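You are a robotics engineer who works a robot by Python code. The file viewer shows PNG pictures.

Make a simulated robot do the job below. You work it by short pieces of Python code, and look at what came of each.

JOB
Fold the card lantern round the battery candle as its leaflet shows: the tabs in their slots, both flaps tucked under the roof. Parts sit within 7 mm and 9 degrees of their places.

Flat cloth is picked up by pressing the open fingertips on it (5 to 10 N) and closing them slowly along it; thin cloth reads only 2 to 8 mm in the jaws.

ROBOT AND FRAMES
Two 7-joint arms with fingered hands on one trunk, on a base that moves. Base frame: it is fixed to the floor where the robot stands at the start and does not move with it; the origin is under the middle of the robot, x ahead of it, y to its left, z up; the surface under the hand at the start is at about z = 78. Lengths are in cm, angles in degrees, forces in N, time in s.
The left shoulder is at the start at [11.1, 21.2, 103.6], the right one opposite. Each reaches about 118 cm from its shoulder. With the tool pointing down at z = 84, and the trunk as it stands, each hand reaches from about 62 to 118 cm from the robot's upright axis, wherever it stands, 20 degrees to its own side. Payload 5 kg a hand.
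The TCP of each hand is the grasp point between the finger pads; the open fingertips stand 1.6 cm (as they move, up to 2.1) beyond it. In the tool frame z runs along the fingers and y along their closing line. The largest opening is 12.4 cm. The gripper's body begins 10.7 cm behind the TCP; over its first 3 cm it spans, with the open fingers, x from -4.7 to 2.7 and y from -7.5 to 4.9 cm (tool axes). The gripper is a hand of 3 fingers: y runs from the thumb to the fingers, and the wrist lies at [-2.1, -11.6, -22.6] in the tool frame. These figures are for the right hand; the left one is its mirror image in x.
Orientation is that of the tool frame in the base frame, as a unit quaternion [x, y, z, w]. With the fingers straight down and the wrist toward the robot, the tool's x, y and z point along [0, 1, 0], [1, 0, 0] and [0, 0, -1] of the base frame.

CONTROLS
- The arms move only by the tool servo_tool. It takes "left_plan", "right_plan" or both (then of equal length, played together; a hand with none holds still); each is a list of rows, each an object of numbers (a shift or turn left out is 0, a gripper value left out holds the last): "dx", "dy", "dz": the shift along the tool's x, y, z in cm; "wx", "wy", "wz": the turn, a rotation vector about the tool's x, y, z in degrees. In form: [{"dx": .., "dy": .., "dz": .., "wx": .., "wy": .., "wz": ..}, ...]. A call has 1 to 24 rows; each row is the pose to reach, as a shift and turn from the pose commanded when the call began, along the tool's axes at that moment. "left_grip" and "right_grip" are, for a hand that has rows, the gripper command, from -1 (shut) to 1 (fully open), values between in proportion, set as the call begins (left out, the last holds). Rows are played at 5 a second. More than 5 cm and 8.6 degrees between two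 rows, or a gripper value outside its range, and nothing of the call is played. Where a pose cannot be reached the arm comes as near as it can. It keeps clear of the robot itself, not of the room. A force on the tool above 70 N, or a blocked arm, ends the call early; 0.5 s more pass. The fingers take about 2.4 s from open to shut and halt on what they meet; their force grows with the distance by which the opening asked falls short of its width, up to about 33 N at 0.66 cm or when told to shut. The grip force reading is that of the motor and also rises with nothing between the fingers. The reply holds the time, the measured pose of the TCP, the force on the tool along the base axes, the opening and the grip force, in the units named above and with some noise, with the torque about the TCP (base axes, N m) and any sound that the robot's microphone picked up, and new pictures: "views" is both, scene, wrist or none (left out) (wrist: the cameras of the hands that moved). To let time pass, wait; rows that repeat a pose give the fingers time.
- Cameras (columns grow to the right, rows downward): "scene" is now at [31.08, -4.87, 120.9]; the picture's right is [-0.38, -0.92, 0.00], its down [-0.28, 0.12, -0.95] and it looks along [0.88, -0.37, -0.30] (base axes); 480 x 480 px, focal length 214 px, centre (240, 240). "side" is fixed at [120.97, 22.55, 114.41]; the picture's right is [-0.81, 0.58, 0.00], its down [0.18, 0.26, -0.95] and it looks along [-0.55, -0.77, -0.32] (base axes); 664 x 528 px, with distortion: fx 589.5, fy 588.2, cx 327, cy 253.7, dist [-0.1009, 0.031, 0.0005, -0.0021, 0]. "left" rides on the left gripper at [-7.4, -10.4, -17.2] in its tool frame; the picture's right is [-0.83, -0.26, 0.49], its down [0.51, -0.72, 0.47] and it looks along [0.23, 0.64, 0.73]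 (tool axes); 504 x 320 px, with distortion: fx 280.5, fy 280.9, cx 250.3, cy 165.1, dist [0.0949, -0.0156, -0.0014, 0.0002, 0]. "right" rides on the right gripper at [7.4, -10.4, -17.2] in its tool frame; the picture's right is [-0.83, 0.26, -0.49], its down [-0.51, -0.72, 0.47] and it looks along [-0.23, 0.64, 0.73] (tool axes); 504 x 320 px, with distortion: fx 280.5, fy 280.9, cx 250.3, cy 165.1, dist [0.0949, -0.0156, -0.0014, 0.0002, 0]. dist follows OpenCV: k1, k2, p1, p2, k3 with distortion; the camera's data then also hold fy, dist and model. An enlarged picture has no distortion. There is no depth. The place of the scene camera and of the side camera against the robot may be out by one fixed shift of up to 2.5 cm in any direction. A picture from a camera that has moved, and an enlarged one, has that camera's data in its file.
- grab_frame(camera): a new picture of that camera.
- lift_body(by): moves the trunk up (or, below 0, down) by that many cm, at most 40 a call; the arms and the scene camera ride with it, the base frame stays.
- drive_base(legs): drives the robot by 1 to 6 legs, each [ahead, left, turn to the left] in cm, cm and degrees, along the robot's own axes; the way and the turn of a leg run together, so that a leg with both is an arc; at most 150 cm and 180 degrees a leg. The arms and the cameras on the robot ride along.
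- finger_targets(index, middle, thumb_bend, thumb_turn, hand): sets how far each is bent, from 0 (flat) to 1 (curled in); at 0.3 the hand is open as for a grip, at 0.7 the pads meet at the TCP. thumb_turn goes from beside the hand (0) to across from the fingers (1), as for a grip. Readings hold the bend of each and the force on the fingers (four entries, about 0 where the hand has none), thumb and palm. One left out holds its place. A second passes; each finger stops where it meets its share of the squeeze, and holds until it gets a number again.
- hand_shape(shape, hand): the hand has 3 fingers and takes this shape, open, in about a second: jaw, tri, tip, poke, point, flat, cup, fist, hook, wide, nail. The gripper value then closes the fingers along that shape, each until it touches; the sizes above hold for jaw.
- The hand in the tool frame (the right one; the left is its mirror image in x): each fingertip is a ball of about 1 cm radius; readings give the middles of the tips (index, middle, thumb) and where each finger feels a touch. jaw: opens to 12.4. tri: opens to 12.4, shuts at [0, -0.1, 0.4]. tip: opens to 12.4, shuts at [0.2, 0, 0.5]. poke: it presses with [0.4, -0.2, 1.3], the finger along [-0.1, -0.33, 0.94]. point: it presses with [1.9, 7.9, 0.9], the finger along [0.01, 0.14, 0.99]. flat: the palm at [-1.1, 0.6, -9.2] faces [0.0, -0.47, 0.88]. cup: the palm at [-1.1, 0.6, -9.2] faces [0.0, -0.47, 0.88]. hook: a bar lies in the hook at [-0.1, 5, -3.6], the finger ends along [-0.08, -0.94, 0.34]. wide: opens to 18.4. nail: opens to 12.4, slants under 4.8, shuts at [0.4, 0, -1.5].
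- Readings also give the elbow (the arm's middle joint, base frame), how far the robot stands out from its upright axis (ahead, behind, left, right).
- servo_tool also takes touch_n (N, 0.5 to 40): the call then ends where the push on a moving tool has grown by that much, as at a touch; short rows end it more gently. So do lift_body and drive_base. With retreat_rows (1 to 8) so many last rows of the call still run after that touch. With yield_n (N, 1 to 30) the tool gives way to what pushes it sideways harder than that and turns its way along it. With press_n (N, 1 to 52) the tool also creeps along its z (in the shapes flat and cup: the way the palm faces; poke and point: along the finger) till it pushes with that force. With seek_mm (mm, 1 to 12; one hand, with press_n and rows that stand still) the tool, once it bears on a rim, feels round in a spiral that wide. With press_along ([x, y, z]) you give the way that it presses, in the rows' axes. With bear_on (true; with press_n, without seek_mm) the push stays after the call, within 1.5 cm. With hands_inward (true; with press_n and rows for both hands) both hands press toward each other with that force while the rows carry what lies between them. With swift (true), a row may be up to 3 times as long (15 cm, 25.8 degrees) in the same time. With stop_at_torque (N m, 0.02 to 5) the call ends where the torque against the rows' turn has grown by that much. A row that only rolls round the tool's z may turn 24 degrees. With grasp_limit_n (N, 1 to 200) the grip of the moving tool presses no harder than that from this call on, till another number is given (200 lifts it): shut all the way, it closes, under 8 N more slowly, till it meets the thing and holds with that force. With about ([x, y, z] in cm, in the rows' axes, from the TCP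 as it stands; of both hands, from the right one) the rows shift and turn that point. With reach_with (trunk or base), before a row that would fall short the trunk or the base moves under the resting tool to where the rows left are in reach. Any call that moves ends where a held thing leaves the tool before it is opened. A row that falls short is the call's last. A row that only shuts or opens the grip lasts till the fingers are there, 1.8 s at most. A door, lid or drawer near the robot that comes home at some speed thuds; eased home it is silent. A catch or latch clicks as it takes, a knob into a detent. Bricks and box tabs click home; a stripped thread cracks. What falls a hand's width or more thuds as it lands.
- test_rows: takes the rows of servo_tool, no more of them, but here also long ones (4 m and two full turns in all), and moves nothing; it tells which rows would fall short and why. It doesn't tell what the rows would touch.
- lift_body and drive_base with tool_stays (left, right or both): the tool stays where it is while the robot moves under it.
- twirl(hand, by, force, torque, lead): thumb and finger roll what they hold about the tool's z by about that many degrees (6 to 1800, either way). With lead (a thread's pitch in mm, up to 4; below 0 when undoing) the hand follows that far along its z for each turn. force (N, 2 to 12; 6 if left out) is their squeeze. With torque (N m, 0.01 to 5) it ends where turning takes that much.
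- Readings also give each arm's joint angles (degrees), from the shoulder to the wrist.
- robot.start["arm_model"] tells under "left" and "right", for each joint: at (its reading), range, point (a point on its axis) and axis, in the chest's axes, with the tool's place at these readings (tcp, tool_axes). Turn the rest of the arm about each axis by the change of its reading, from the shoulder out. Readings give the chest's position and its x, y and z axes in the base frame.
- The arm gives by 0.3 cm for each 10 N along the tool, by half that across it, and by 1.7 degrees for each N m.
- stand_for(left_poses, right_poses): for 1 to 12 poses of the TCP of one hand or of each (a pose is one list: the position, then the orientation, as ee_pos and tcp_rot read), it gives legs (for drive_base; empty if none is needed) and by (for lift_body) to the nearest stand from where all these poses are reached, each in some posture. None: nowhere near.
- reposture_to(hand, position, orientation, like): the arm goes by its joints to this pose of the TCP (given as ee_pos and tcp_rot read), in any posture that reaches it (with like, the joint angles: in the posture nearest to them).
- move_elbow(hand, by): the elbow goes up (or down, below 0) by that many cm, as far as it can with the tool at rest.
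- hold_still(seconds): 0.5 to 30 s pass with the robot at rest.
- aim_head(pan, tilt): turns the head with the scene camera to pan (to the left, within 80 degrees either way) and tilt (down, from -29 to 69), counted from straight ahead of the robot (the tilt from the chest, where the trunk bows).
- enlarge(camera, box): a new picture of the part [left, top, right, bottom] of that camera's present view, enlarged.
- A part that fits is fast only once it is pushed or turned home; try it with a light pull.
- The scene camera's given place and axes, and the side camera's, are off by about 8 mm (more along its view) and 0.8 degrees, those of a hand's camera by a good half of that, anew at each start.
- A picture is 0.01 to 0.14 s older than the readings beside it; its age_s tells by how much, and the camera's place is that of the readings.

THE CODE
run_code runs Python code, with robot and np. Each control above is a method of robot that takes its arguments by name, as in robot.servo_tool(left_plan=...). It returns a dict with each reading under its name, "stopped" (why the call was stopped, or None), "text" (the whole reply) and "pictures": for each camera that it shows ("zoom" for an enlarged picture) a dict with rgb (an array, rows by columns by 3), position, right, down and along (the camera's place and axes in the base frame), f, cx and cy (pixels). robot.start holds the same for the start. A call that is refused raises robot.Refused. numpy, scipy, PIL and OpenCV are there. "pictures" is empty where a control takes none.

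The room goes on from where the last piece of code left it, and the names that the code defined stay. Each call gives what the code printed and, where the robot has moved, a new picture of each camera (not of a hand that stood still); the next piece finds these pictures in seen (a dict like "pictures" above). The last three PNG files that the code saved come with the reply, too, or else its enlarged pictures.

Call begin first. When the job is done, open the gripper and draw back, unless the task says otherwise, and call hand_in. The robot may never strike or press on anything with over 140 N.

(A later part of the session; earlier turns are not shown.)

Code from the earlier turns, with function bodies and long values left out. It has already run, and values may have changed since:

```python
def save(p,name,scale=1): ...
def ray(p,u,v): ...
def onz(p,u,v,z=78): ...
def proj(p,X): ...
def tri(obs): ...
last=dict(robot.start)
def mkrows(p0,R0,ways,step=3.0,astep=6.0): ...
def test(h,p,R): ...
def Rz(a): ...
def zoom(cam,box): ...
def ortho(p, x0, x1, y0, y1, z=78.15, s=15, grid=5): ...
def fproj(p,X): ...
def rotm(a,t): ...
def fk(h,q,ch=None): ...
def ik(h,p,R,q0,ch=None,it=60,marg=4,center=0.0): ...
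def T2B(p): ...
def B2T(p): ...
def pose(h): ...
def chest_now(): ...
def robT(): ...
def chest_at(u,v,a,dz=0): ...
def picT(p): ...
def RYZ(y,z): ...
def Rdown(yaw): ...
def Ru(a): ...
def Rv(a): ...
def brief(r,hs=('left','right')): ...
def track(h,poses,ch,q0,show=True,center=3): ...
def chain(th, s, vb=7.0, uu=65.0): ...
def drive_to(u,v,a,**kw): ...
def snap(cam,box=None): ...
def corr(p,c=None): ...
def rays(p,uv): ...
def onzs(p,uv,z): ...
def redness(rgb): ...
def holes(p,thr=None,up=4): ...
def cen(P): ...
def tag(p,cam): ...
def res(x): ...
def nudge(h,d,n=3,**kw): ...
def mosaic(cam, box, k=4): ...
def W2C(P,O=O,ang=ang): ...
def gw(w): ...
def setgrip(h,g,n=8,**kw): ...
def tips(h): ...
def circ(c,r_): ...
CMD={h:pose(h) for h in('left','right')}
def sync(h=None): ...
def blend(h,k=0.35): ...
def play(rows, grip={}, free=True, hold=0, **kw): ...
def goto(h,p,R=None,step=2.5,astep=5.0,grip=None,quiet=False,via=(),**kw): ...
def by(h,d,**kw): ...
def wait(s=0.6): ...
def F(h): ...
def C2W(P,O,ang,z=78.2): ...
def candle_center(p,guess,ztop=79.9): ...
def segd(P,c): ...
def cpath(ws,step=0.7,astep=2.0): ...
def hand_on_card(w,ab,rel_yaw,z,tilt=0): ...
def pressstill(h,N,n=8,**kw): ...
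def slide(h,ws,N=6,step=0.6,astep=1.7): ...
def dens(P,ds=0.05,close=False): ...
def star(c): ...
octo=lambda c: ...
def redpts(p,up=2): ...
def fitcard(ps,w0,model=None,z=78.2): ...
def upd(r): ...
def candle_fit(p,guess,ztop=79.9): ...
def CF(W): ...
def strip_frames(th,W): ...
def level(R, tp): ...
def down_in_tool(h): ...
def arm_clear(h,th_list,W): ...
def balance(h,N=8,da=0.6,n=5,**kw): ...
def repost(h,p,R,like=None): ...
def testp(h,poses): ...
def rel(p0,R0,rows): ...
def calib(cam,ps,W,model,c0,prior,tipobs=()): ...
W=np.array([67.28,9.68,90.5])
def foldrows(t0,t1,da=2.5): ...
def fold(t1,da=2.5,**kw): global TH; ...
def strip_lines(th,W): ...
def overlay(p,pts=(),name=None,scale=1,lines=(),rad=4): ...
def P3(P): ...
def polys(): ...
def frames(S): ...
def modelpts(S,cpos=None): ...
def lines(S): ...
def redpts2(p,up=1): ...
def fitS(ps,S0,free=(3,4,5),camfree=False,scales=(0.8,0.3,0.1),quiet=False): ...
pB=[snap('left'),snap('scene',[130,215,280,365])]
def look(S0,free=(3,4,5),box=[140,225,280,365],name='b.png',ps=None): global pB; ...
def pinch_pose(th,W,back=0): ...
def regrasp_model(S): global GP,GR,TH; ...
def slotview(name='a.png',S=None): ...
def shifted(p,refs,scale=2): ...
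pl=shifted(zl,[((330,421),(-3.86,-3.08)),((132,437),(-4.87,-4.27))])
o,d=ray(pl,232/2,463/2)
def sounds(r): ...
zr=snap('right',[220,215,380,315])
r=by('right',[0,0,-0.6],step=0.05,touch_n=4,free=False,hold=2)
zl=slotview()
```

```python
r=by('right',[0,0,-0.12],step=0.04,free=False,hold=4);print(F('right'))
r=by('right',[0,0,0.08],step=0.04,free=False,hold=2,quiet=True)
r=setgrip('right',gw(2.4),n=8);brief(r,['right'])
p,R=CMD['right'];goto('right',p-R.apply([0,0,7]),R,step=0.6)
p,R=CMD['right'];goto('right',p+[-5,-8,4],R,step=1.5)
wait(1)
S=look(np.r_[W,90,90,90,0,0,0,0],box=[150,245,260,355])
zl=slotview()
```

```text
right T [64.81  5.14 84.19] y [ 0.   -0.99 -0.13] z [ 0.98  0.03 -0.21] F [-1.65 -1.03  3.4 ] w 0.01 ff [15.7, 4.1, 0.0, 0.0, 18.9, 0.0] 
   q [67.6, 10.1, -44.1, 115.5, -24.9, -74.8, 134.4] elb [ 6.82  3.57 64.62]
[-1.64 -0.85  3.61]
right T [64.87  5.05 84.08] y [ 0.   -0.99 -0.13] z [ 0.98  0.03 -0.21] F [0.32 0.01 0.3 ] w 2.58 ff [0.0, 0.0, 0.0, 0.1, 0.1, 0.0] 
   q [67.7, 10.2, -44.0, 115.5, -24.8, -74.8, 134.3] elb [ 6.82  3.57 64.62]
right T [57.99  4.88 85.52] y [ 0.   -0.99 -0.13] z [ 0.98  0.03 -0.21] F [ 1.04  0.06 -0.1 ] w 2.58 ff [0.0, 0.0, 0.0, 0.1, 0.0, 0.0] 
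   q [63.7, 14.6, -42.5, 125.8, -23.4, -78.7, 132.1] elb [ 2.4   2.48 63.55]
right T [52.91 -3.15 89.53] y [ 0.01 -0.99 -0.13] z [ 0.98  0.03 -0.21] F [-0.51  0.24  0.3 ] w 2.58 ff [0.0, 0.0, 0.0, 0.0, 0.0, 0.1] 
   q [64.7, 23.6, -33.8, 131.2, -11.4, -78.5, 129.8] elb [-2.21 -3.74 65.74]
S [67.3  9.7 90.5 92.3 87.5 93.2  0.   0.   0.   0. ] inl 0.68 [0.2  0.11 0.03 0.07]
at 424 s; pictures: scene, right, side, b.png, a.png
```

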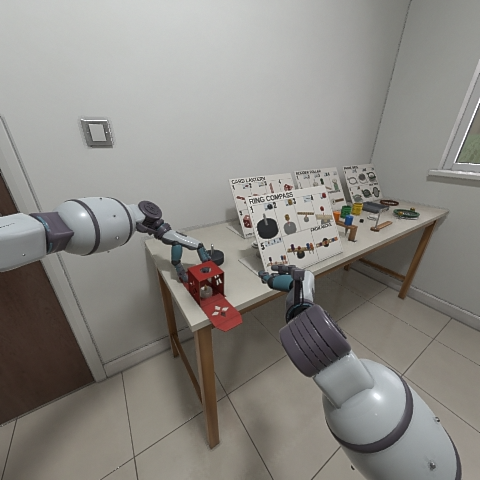

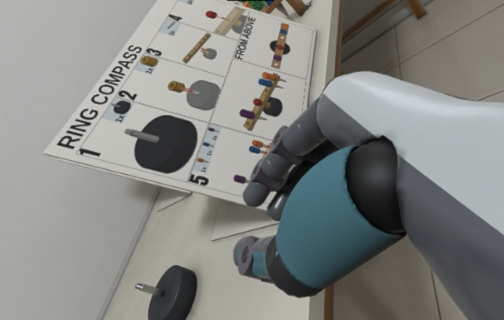

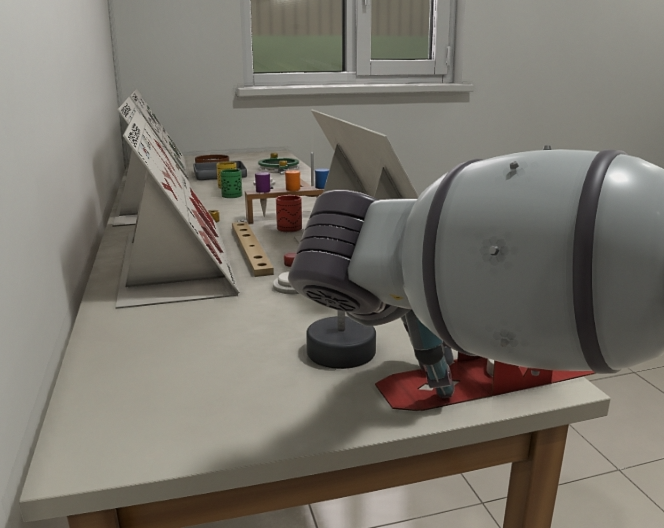

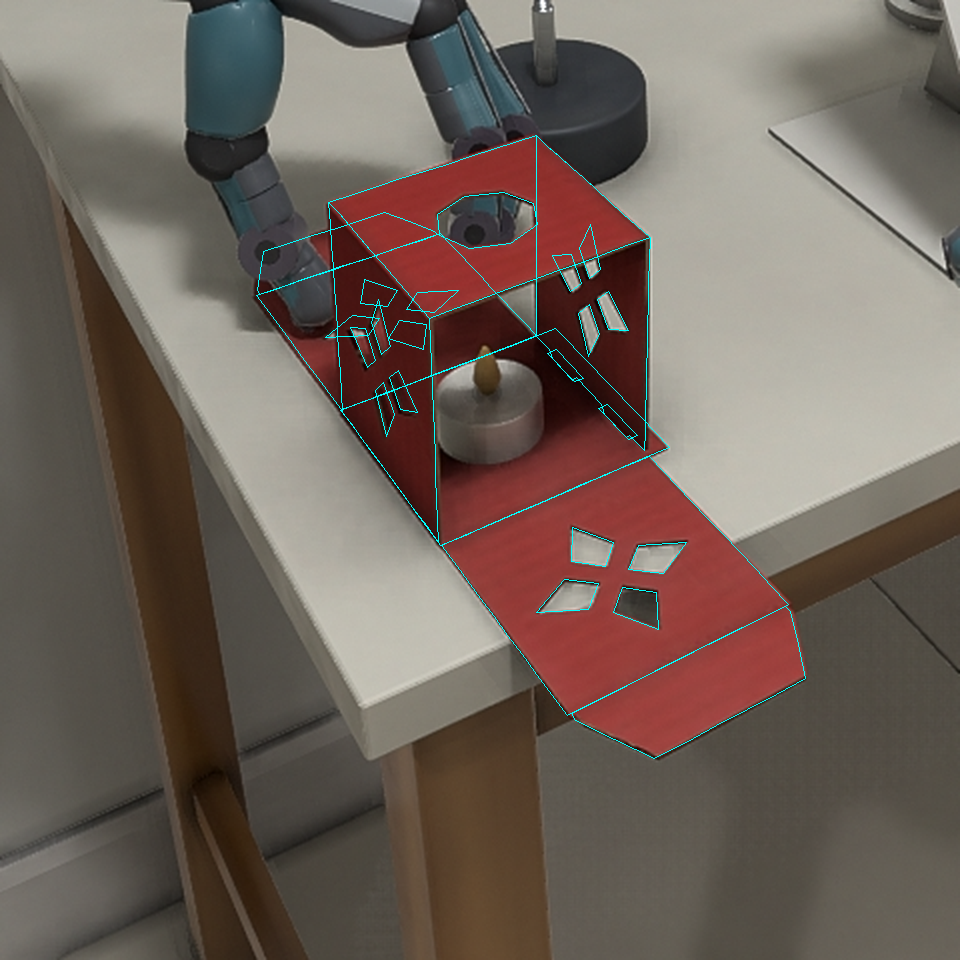

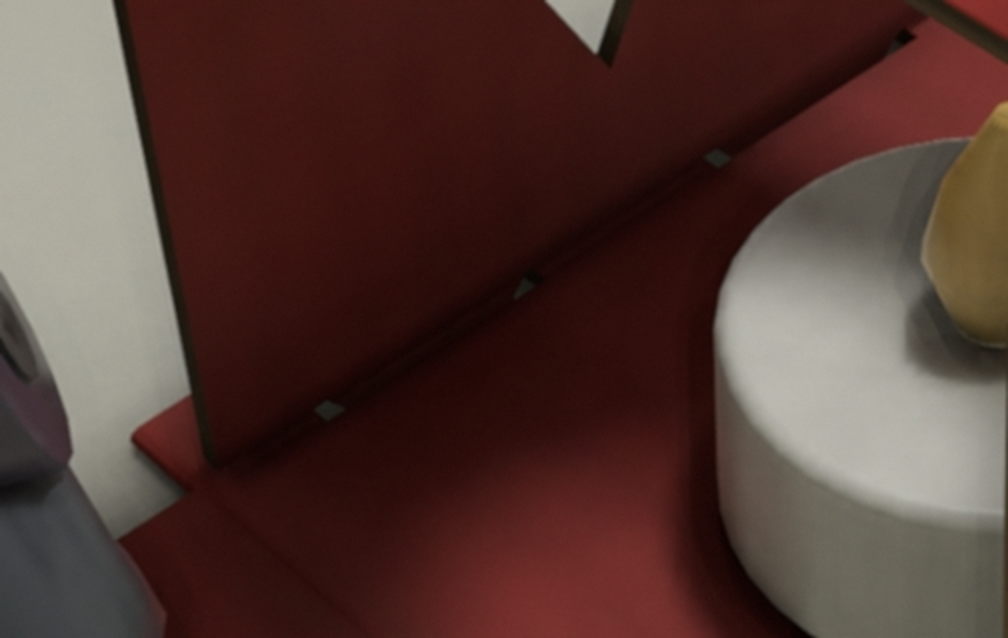

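```python
sync('left')
by('left',[0.3,0,0.8],step=0.15,quiet=True)
by('left',[3,0,9],step=1.5,quiet=True)
goto('left',[80,14,98],Rdown(-85),grip=gw(11));wait()
ch=chest_now()
print('left');track('left',[([67.3,9.7,85.5],Rdown(y)) for y in(-90,-60,-30,0)],ch,last['left_joint angles'])
print('right');track('right',[([67.3,9.7,85.5],Rdown(y)) for y in(0,-30,-60,-90)],ch,[100,30,-60,70,-60,-80,0])
print('right');track('right',[([67.3,9.7,85.5],Rdown(y)) for y in(0,-30,-60,-90)],ch,[100,30,60,70,-60,-80,0])
print('right');track('right',[([67.3,9.7,85.5],Rdown(y)) for y in(0,-30,-60,-90)],ch,[120,30,-70,70,-70,80,100])
zl=snap('left',[270,120,470,320]);S=fitS([zl,snap('scene',[150,245,260,355]),snap('side',[360,270,640,430])],S,free=(0,1,2,3,4,5),camfree=True);overlay(zl,[],'a.png',2,lines(S))
```

```text
left T [79.98 14.05 97.96] y [ 0.09 -1.   -0.  ] z [ 0.  0. -1.] F [ 0.07 -0.19  0.1 ] w 11.01 ff [0.1, 0.1, 0.1, 0.0, 0.0, 0.0] 
   q [150.1, 48.4, -104.9, 80.9, 115.8, -58.9, -20.0] elb [ 61.34  64.98 116.88]
left
[67.3  9.7 85.5] q [132.  50. -90.  99.  95. -55.  -5.] err 0.00 elb [ 63.  65. 106.] wr [ 69.  21. 108.]
[67.3  9.7 85.5] q [128.  50. -85. 107.  69. -64.  38.] err 0.00 elb [ 63.  65. 105.] wr [ 63.  21. 108.]
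[67.3  9.7 85.5] q [126.  45. -83. 110.  56. -83.  72.] err 0.00 elb [ 63.  61. 104.] wr [ 58.  17. 108.]
[67.3  9.7 85.5] q [ 131.   38.  -89.  106.   57. -100.  101.] err 0.00 elb [ 63.  55. 107.] wr [ 56.  12. 108.]
right
[67.3  9.7 85.5] q [  90.   -2.  -31.   95.   28. -101.    8.] err 0.00 elb [24.  3. 78.] wr [ 56.   8. 108.]
[67.3  9.7 85.5] q [  97.    3.  -45.   96.   21. -106.   44.] err 0.00 elb [24. -1. 82.] wr [ 56.  14. 108.]
[67.3  9.7 85.5] q [ 126.   10.  -83.   91.   51. -103.   97.] err 0.00 elb [ 25.  -9. 103.] wr [ 60.  19. 108.]
[67.3  9.7 85.5] q [ 140.    2. -101.   80.   74. -105.  127.] err 0.00 elb [ 29.  -3. 113.] wr [ 65.  21. 108.]
right
[67.3  9.7 85.5] q [  89.   -5.  -28.   95.   24. -102.    5.] err 0.00 elb [25.  5. 77.] wr [ 56.   8. 108.]
[67.3  9.7 85.5] q [  94.    0.  -42.   96.   17. -107.   40.] err 0.00 elb [24.  1. 80.] wr [ 56.  14. 108.]
[67.3  9.7 85.5] q [ 127.   10.  -84.   91.   52. -103.   97.] err 0.00 elb [ 25.  -9. 104.] wr [ 60.  19. 108.]
[67.3  9.7 85.5] q [ 140.    3. -101.   80.   74. -105.  127.] err 0.00 elb [ 29.  -3. 113.] wr [ 65.  21. 108.]
right
[67.3  9.7 85.5] q [  85.  -13.  -16.   93. -160.  105.  168.] err 3.92 elb [26. 11. 75.] wr [ 56.   4. 107.]
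[67.3  9.7 85.5] q [  80.  -14.   -8.   96. -160.   99.  168.] err 15.83 elb [24. 13. 73.] wr [ 52.  -1. 104.]
[67.3  9.7 85.5] q [  68.  -19.    2.  106. -160.   85.  168.] err 26.95 elb [20. 21. 67.] wr [45. -3. 96.]
[67.3  9.7 85.5] q [  56.  -19.    2.  112. -160.   64.  168.] err 37.24 elb [13. 26. 63.] wr [39. -1. 87.]
S [67.4  9.6 90.9 92.7 86.8 93.2  0.   0.   0.   0. ] inl 0.85 [ 0.   -0.04 -0.1   0.14  0.28  0.04]
at 431 s; pictures: scene, left, side, a.png
```

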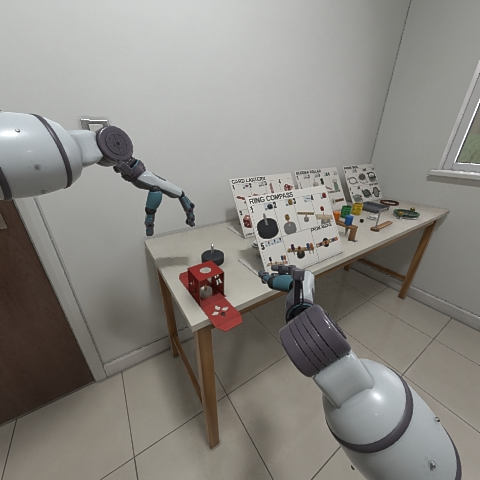

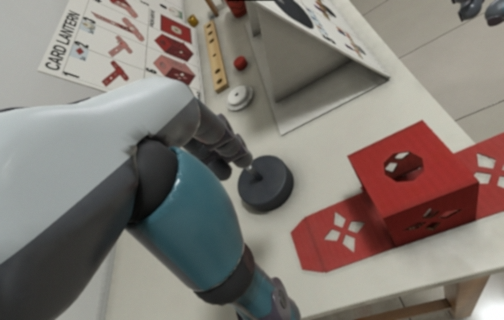

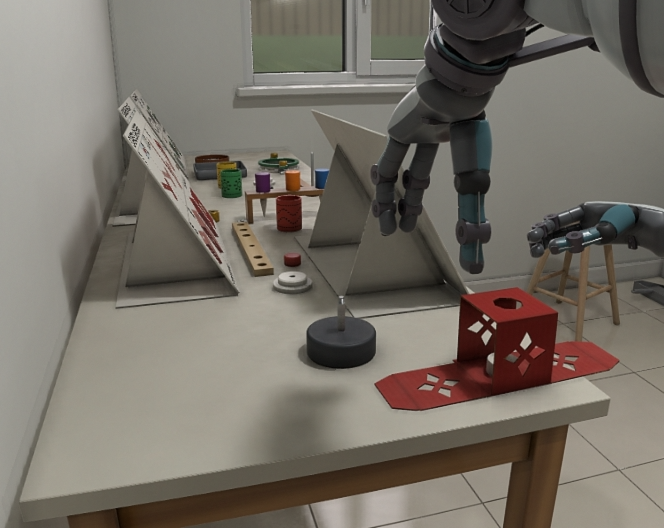

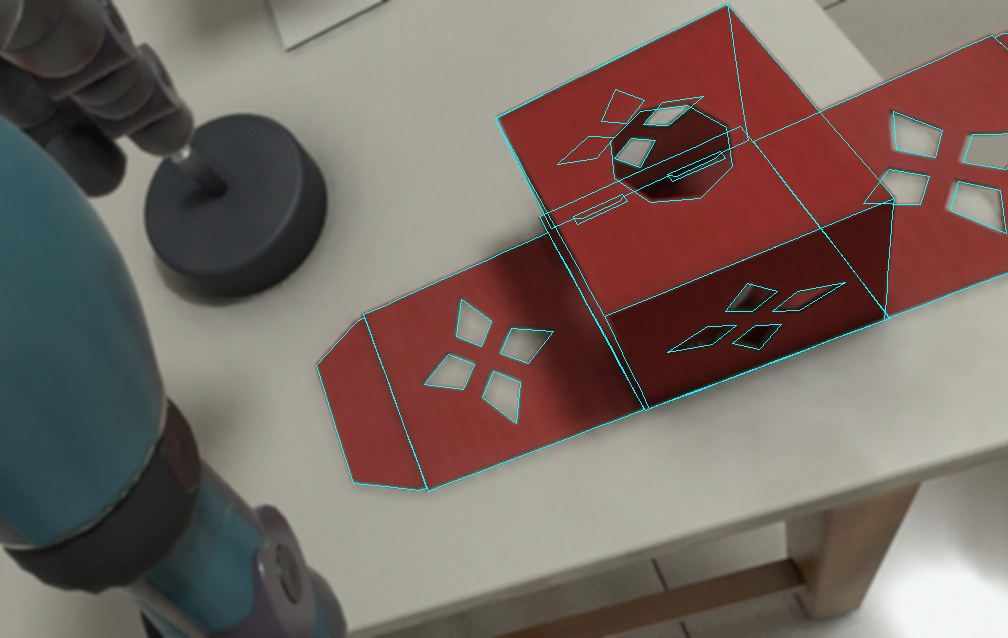

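```python
W=S[:3].copy()
goto('right',[45,-12,92],quiet=True)
goto('right',[44,-16,97],Rdown(-15),grip=gw(4.4))
pc=C2W([(-0.35,0)],W[:2],W[2],0)[0];Rg=Rdown(W[2]-180)
pg=pc-Rg.apply([0.3,0,0])
goto('left',pg+[0,0,94],Rg,quiet=True)
goto('left',pg+[0,0,89.5],Rg,step=1,quiet=True,hold=2)
print(W2C(tips('left'),W[:2],W[2]).ravel())
overlay(snap('scene',[150,225,270,345]),tips('left'),'a.png',1.5,lines(S))
```

```text
right T [ 44.1  -15.98  96.78] y [ 0.96 -0.26  0.  ] z [ 0. -0. -1.] F [ 0.17 -0.47  0.5 ] w 4.31 ff [0.1, 0.0, 0.0, 0.1, 0.0, 0.0] 
   q [109.2, 48.7, -45.6, 109.1, 67.9, -89.7, 27.5] elb [ -4.49 -23.05  96.11]
[-6.94  1.21 -7.   -1.1   6.16  0.29]
at 440 s; pictures: scene, right, left, side, a.png
```

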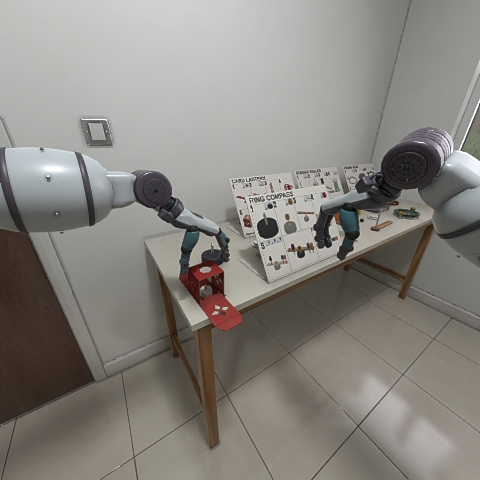

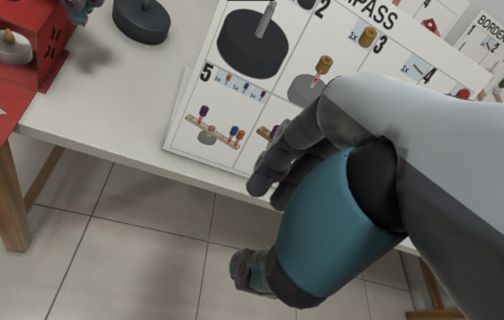

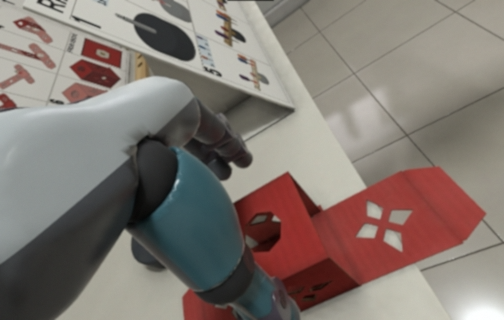

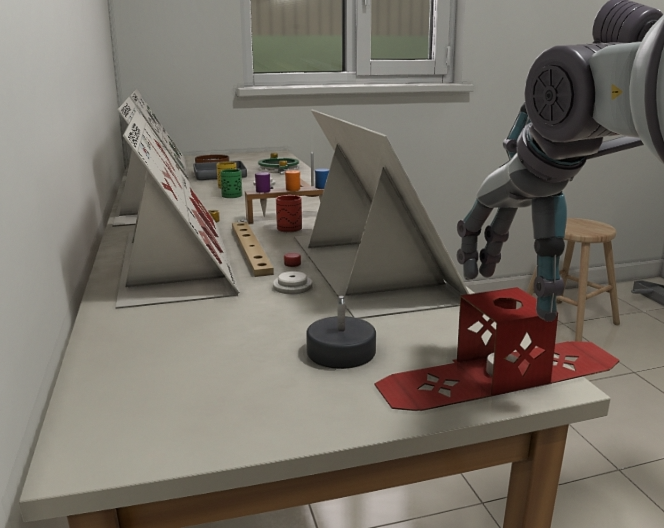

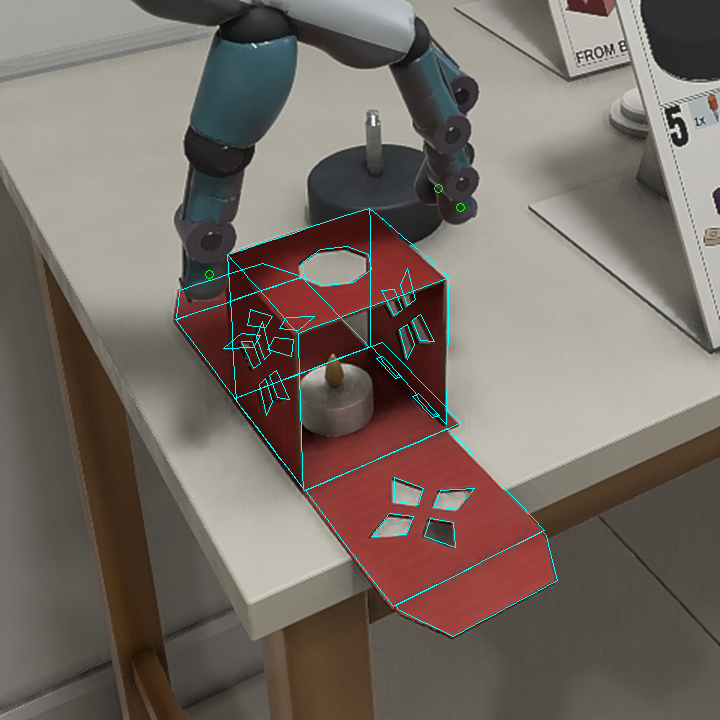

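```python
goto('left',pg+[0,0,86.2],Rg,step=0.4,touch_n=2,quiet=True)
r=setgrip('left',-1,n=14,grasp_limit_n=6);brief(r,['left']);print(last['left_fingertips'],[l for l in r['text'].split('\n') if 'touch' in l])
def look2(S0,free,cams=('scene','side'),name='b.png',sbox=[150,235,270,355],dbox=[360,250,660,440]):
    global pB
    pB=[snap(c,{'scene':sbox,'side':dbox}.get(c)) for c in cams]
    S1=fitS(pB,S0,free=free,camfree=True,scales=(1.0,0.4,0.15))
    if name: overlay(pB[0],[],name,2,lines(S1))
    return S1
S=look2(S,(0,1,2,3,4,5))
```

```text
left T [67.04  9.27 86.37] y [ 0.01 -1.    0.  ] z [ 0.  0. -1.] F [-0.5  -0.39  0.1 ] w 7.81 ff [3.2, 2.2, 0.1, 0.0, 5.4, 0.0] 
   q [147.9, 47.7, -111.0, 99.5, 105.1, -44.9, -5.3] elb [ 61.89  64.04 114.46]
[[-0.83, 4.89, 0.48], [1.47, 5.07, 0.46], [-0.04, -4.92, 0.28]] ['left_touch: [[-0.77, 4.25, 0.51], [1.5, 4.2, 0.35], [-0.03, -4.0, 0.41]]']
S [67.3  9.6 91.3 92.7 86.8 93.2  0.   0.   0.   0. ] inl 0.86 [ 0.01  0.03  0.1  -0.05]
at 446 s; pictures: scene, left, side, b.png
```

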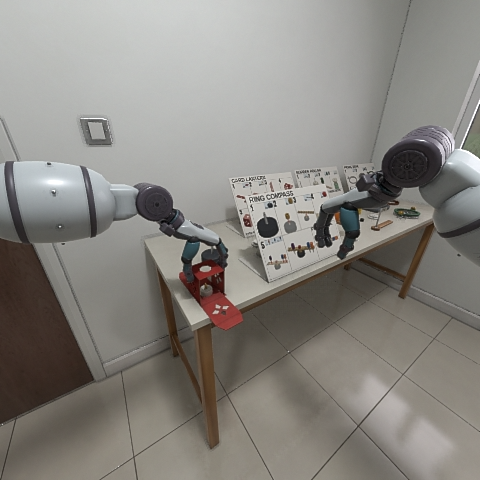

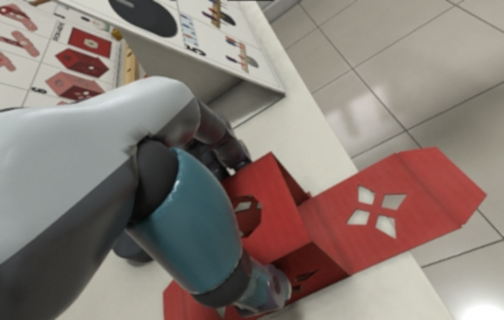

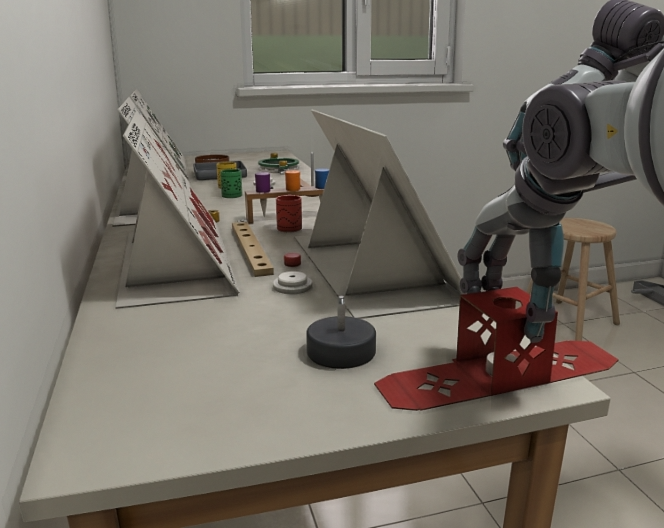

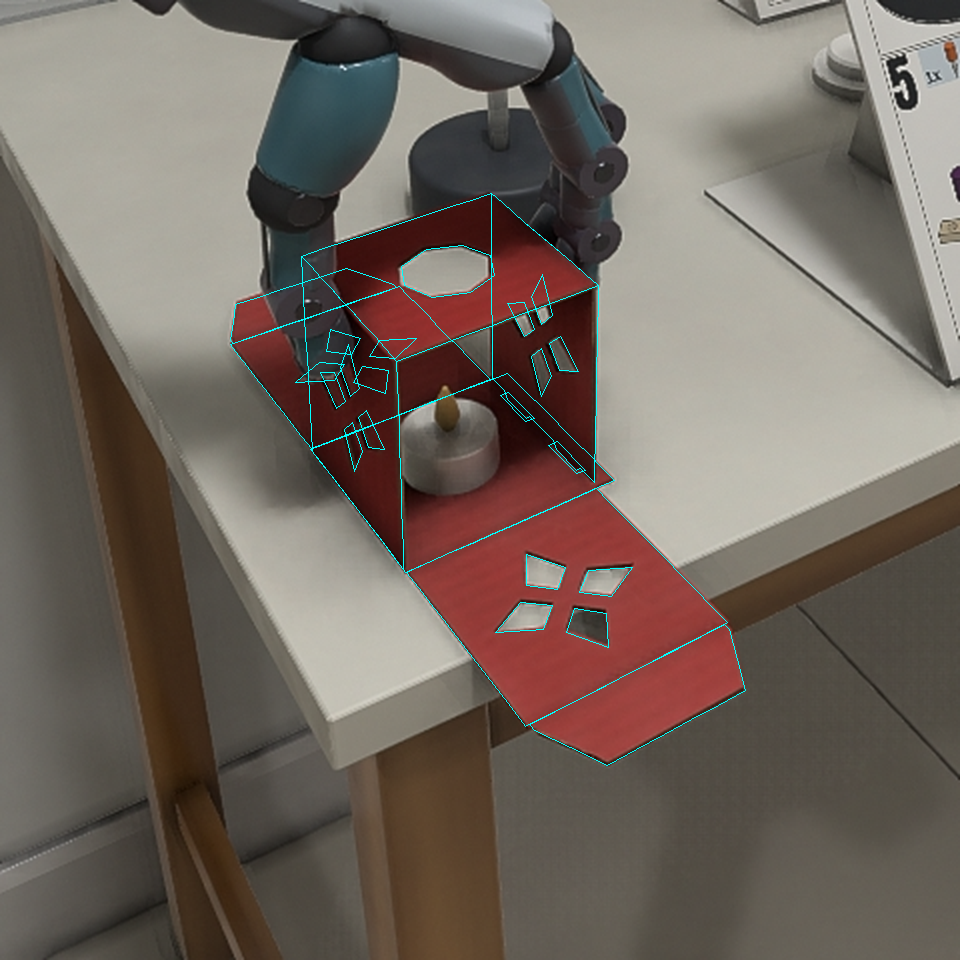

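```python
r=by('left',[0,0,-0.15],step=0.04,hold=3,free=False);print(F('left'))
r=by('left',[0,0.45,0],step=0.05,hold=3,free=False);print(F('left'),sounds(r))
S=look2(S,(0,1,2,3,4,5))
```

```text
left T [67.17  9.33 86.2 ] y [ 0.01 -1.   -0.  ] z [-0.  0. -1.] F [-0.04  0.41  2.2 ] w 7.81 ff [3.3, 2.5, 0.1, 0.1, 5.3, 0.0] 
   q [147.8, 47.7, -111.0, 99.5, 105.0, -44.9, -5.3] elb [ 61.89  64.04 114.46]
[ 0.19 -0.18  2.17]
left T [67.14  9.67 86.24] y [ 0.01 -1.   -0.  ] z [-0.  0. -1.] F [ 0.07 -0.19  3.1 ] w 7.81 ff [3.2, 2.5, 0.0, 0.0, 5.3, 0.1] 
   q [147.8, 48.2, -111.0, 99.9, 104.9, -45.0, -5.4] elb [ 61.94  64.65 114.3 ]
[-0.06 -0.74  2.22] []
S [67.3 10.  91.2 92.9 86.9 93.5  0.   0.   0.   0. ] inl 0.85 [ 0.01  0.03  0.1  -0.04]
at 450 s; pictures: scene, left, side, b.png
```

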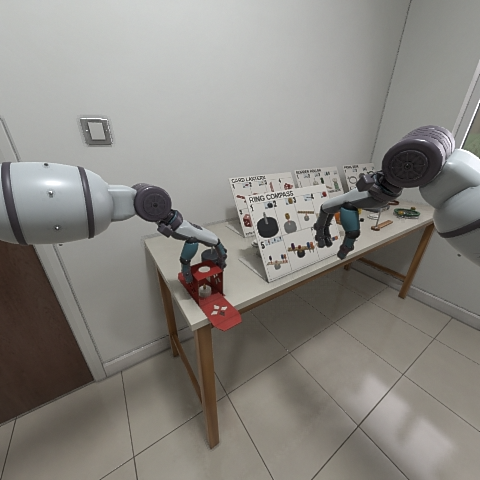

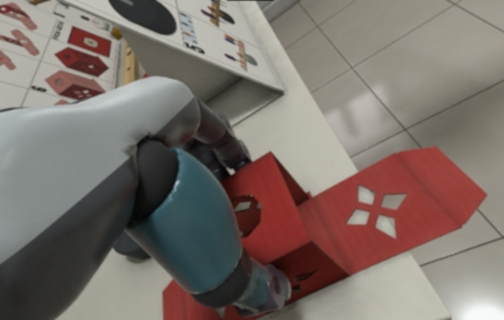

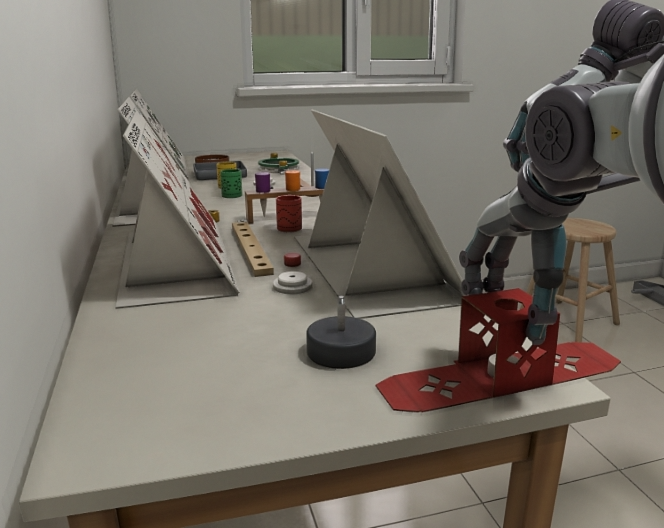

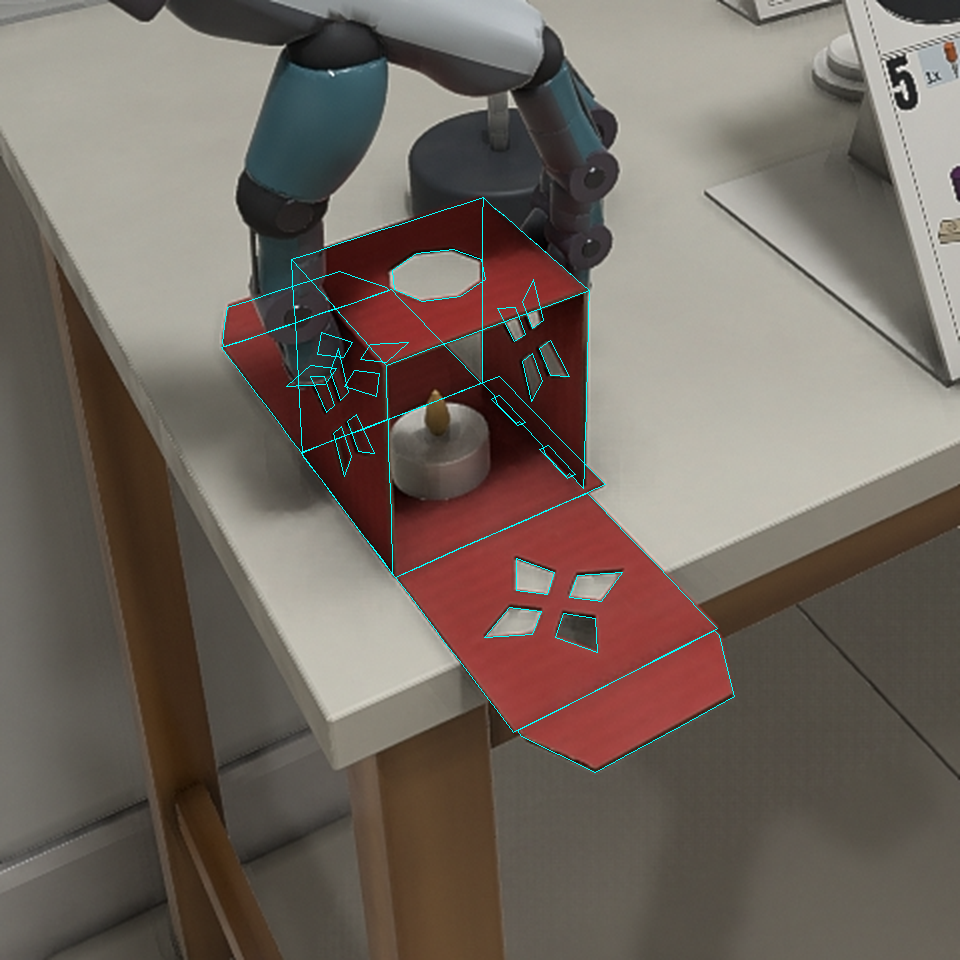

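```python
setgrip('left',-1,n=4,grasp_limit_n=12)
for i in range(4):
    r=by('left',[0,0,-0.08],step=0.04,hold=3,free=False,quiet=True);print(F('left'))
    if F('left')[2]>6:break
for i in range(3):
    r=by('left',[0,0.18,0],step=0.05,hold=3,free=False,quiet=True);print(pose('left')[0],F('left'),sounds(r))
S=look2(S,(0,1,2,3,4,5))
```

```text
[ 0.5  -0.52  4.27]
[-0.72  0.7   5.94]
[ 0.4  -0.19  5.99]
[0.65 0.   8.1 ]
[67.07  9.69 86.15] [-0.51 -2.4   7.79] []
[67.14  9.91 86.08] [-0.24 -2.55  8.01] []
[67.07 10.21 86.09] [-0.7  -2.68  7.79] []
S [67.3 10.4 91.2 92.6 87.4 93.6  0.   0.   0.   0. ] inl 0.85 [-0.02  0.03  0.12 -0.05]
at 460 s; pictures: scene, left, side, b.png
```

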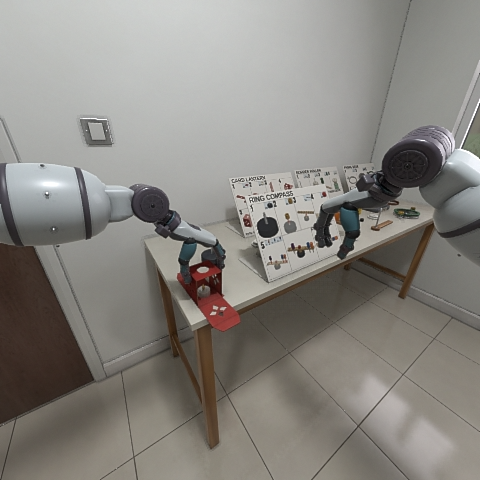

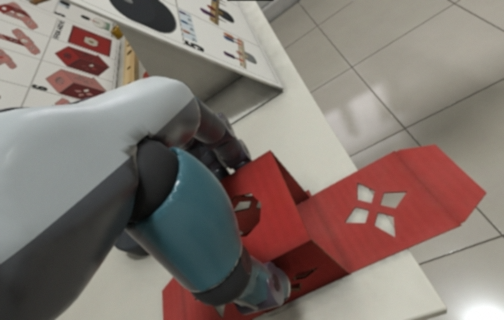

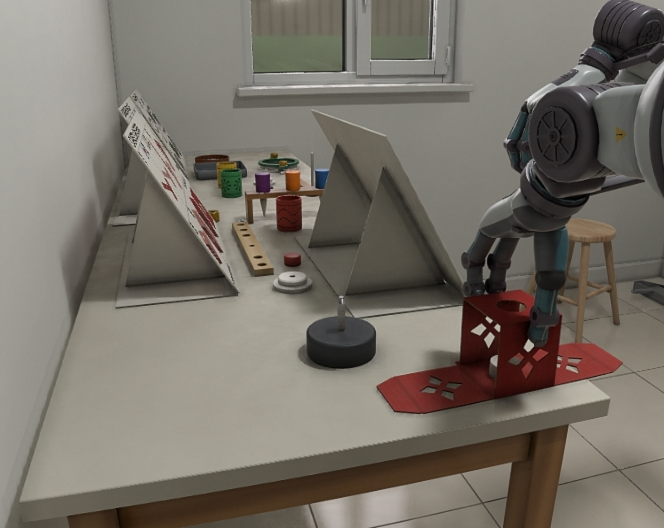

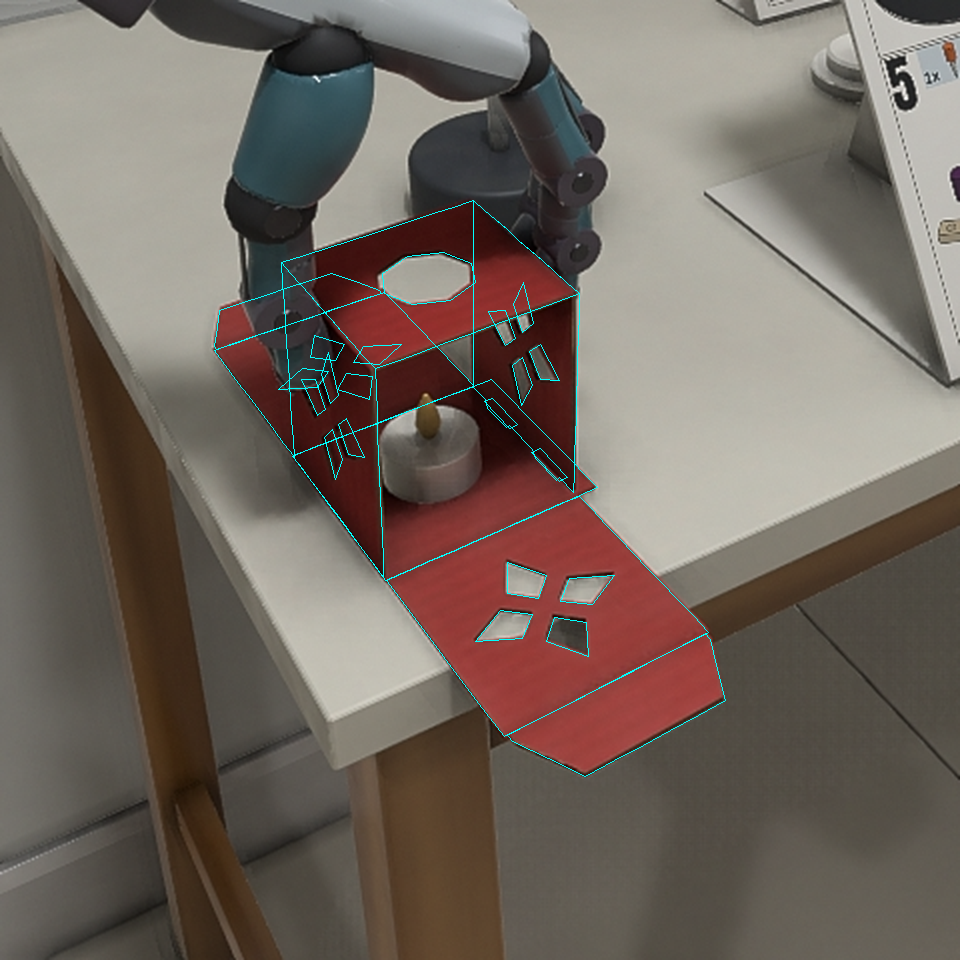

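```python
r=by('left',[0,-0.1,0.38],step=0.05,hold=3,free=False,quiet=True);print(F('left'))
setgrip('left',-1,n=4,grasp_limit_n=6)
ms=mosaic('side',[440,280,580,410],6)
mh=mosaic('scene',[170,255,245,335],6)
S=fitS([ms,mh],S,free=(0,1,2,3,4,5),camfree=True,scales=(0.3,0.1,0.05))
print(fitS([ms],S,free=(0,1,2,3,4,5),scales=(0.3,0.1,0.05)),fitS([mh],S,free=(0,1,2,3,4,5),scales=(0.3,0.1,0.05)))
save(ms,'a.png',1);save(mh,'b.png',2)
```

```text
[-0.11 -0.21  1.52]
S [67.2 10.5 91.4 92.5 87.5 93.5  0.   0.   0.   0. ] inl 0.83 [ 0.07 -0.07 -0.   -0.  ]
S [67.1 10.4 91.5 92.6 87.2 94.   0.   0.   0.   0. ] inl 0.82 []
S [67.3 10.5 91.3 92.4 88.  92.8  0.   0.   0.   0. ] inl 0.82 []
[67.09 10.43 91.49 92.59 87.19 93.98  0.    0.    0.    0.  ] [67.26 10.51 91.33 92.38 87.96 92.78  0.    0.    0.    0.  ]
at 463 s; pictures: scene, side, a.png, b.png
```

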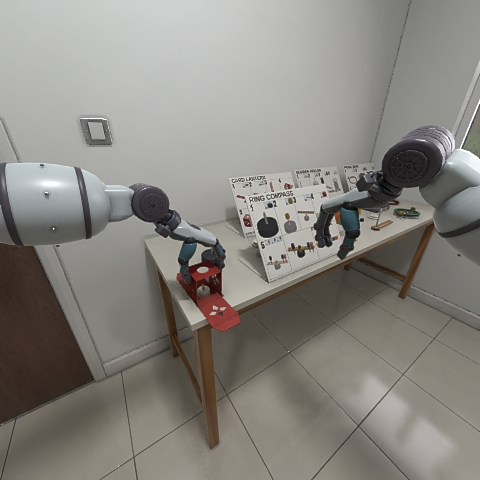

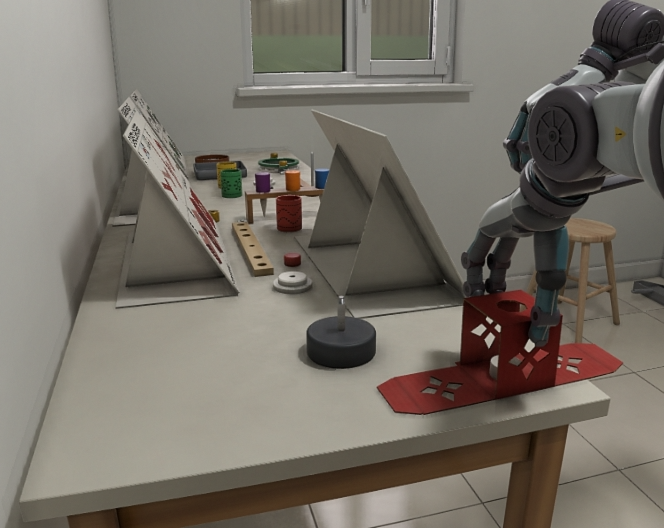

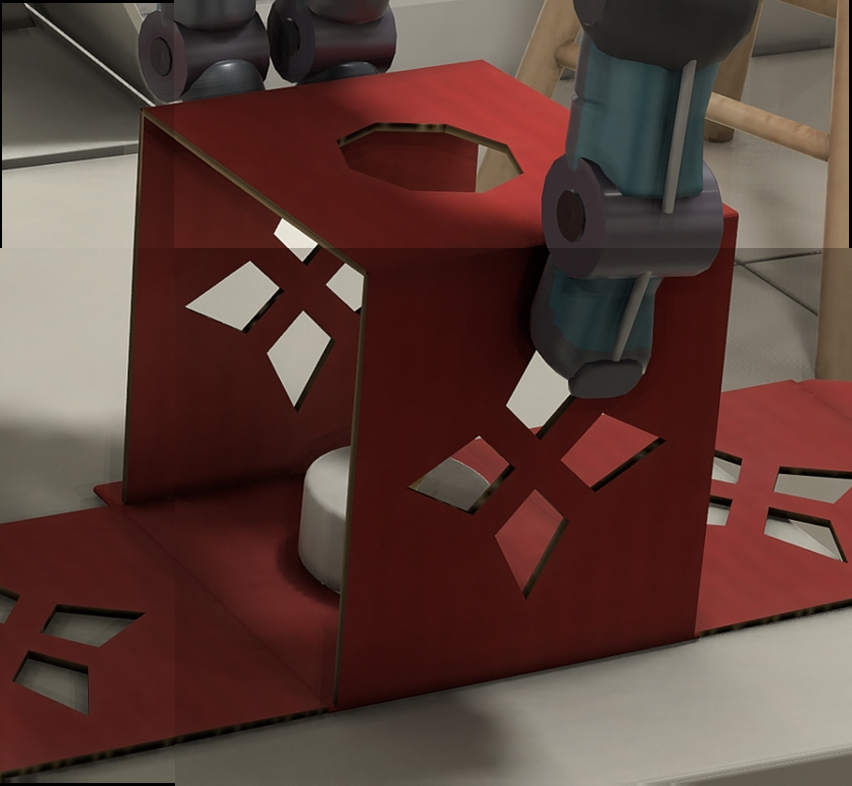

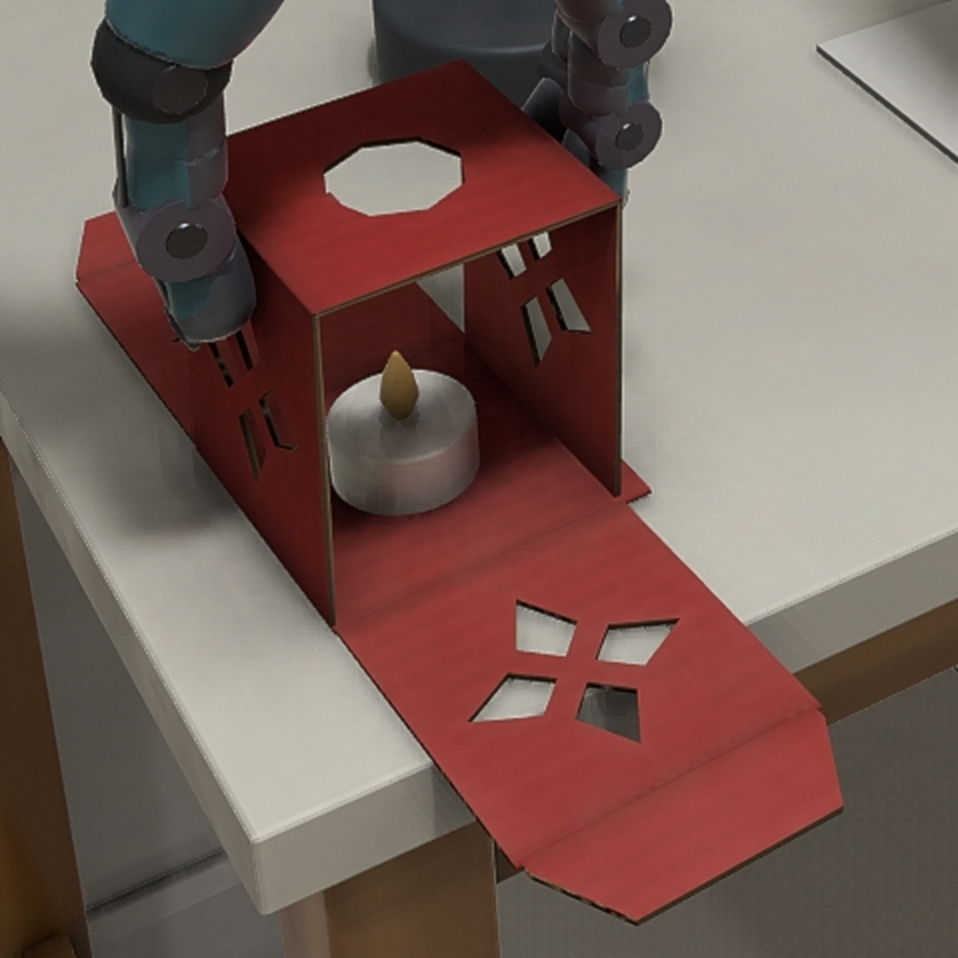

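```python
setgrip('left',-1,n=4,grasp_limit_n=22)
for i in range(9):
    r=by('left',[0,0,-0.12],step=0.04,hold=2,free=False,quiet=True);print(F('left'),sounds(r))
    if F('left')[2]>14:break
for i in range(3):
    r=by('left',[0,0.2,0],step=0.05,hold=3,free=False,quiet=True);print(pose('left')[0],F('left'),sounds(r))
S=look2(S,(0,1,2,3,4,5))
```

```text
[0.04 0.01 2.01] []
[ 0.77 -0.21  4.01] []
[-0.47  1.36  6.45] []
[0.88 0.67 7.6 ] []
[ 0.78  0.93 11.07] []
[ 0.14  2.13 12.55] []
[-0.55  1.14 13.92] []
!! off target left 0.84 0.3 ['chest axes: [[0.4289, -0.6567, -0.6203], [0.8374, 0.5467, 0.0003], [0.3389, -0.5195, 0.7844]]', 'head pan, tilt: [3.1, 24.9]']
[ 0.58 -0.51 15.55] []
[67.14 10.19 86.04] [-0.08 -2.69 15.4 ] []
[66.92 10.35 86.07] [ 0.04 -5.22 15.16] []
[67.06 10.48 85.99] [ 0.47 -4.78 13.58] []
S [67.3 10.7 91.2 92.6 87.4 93.5  0.   0.   0.   0. ] inl 0.85 [ 0.02  0.02  0.1  -0.06]
at 479 s; pictures: scene, left, side, b.png
```

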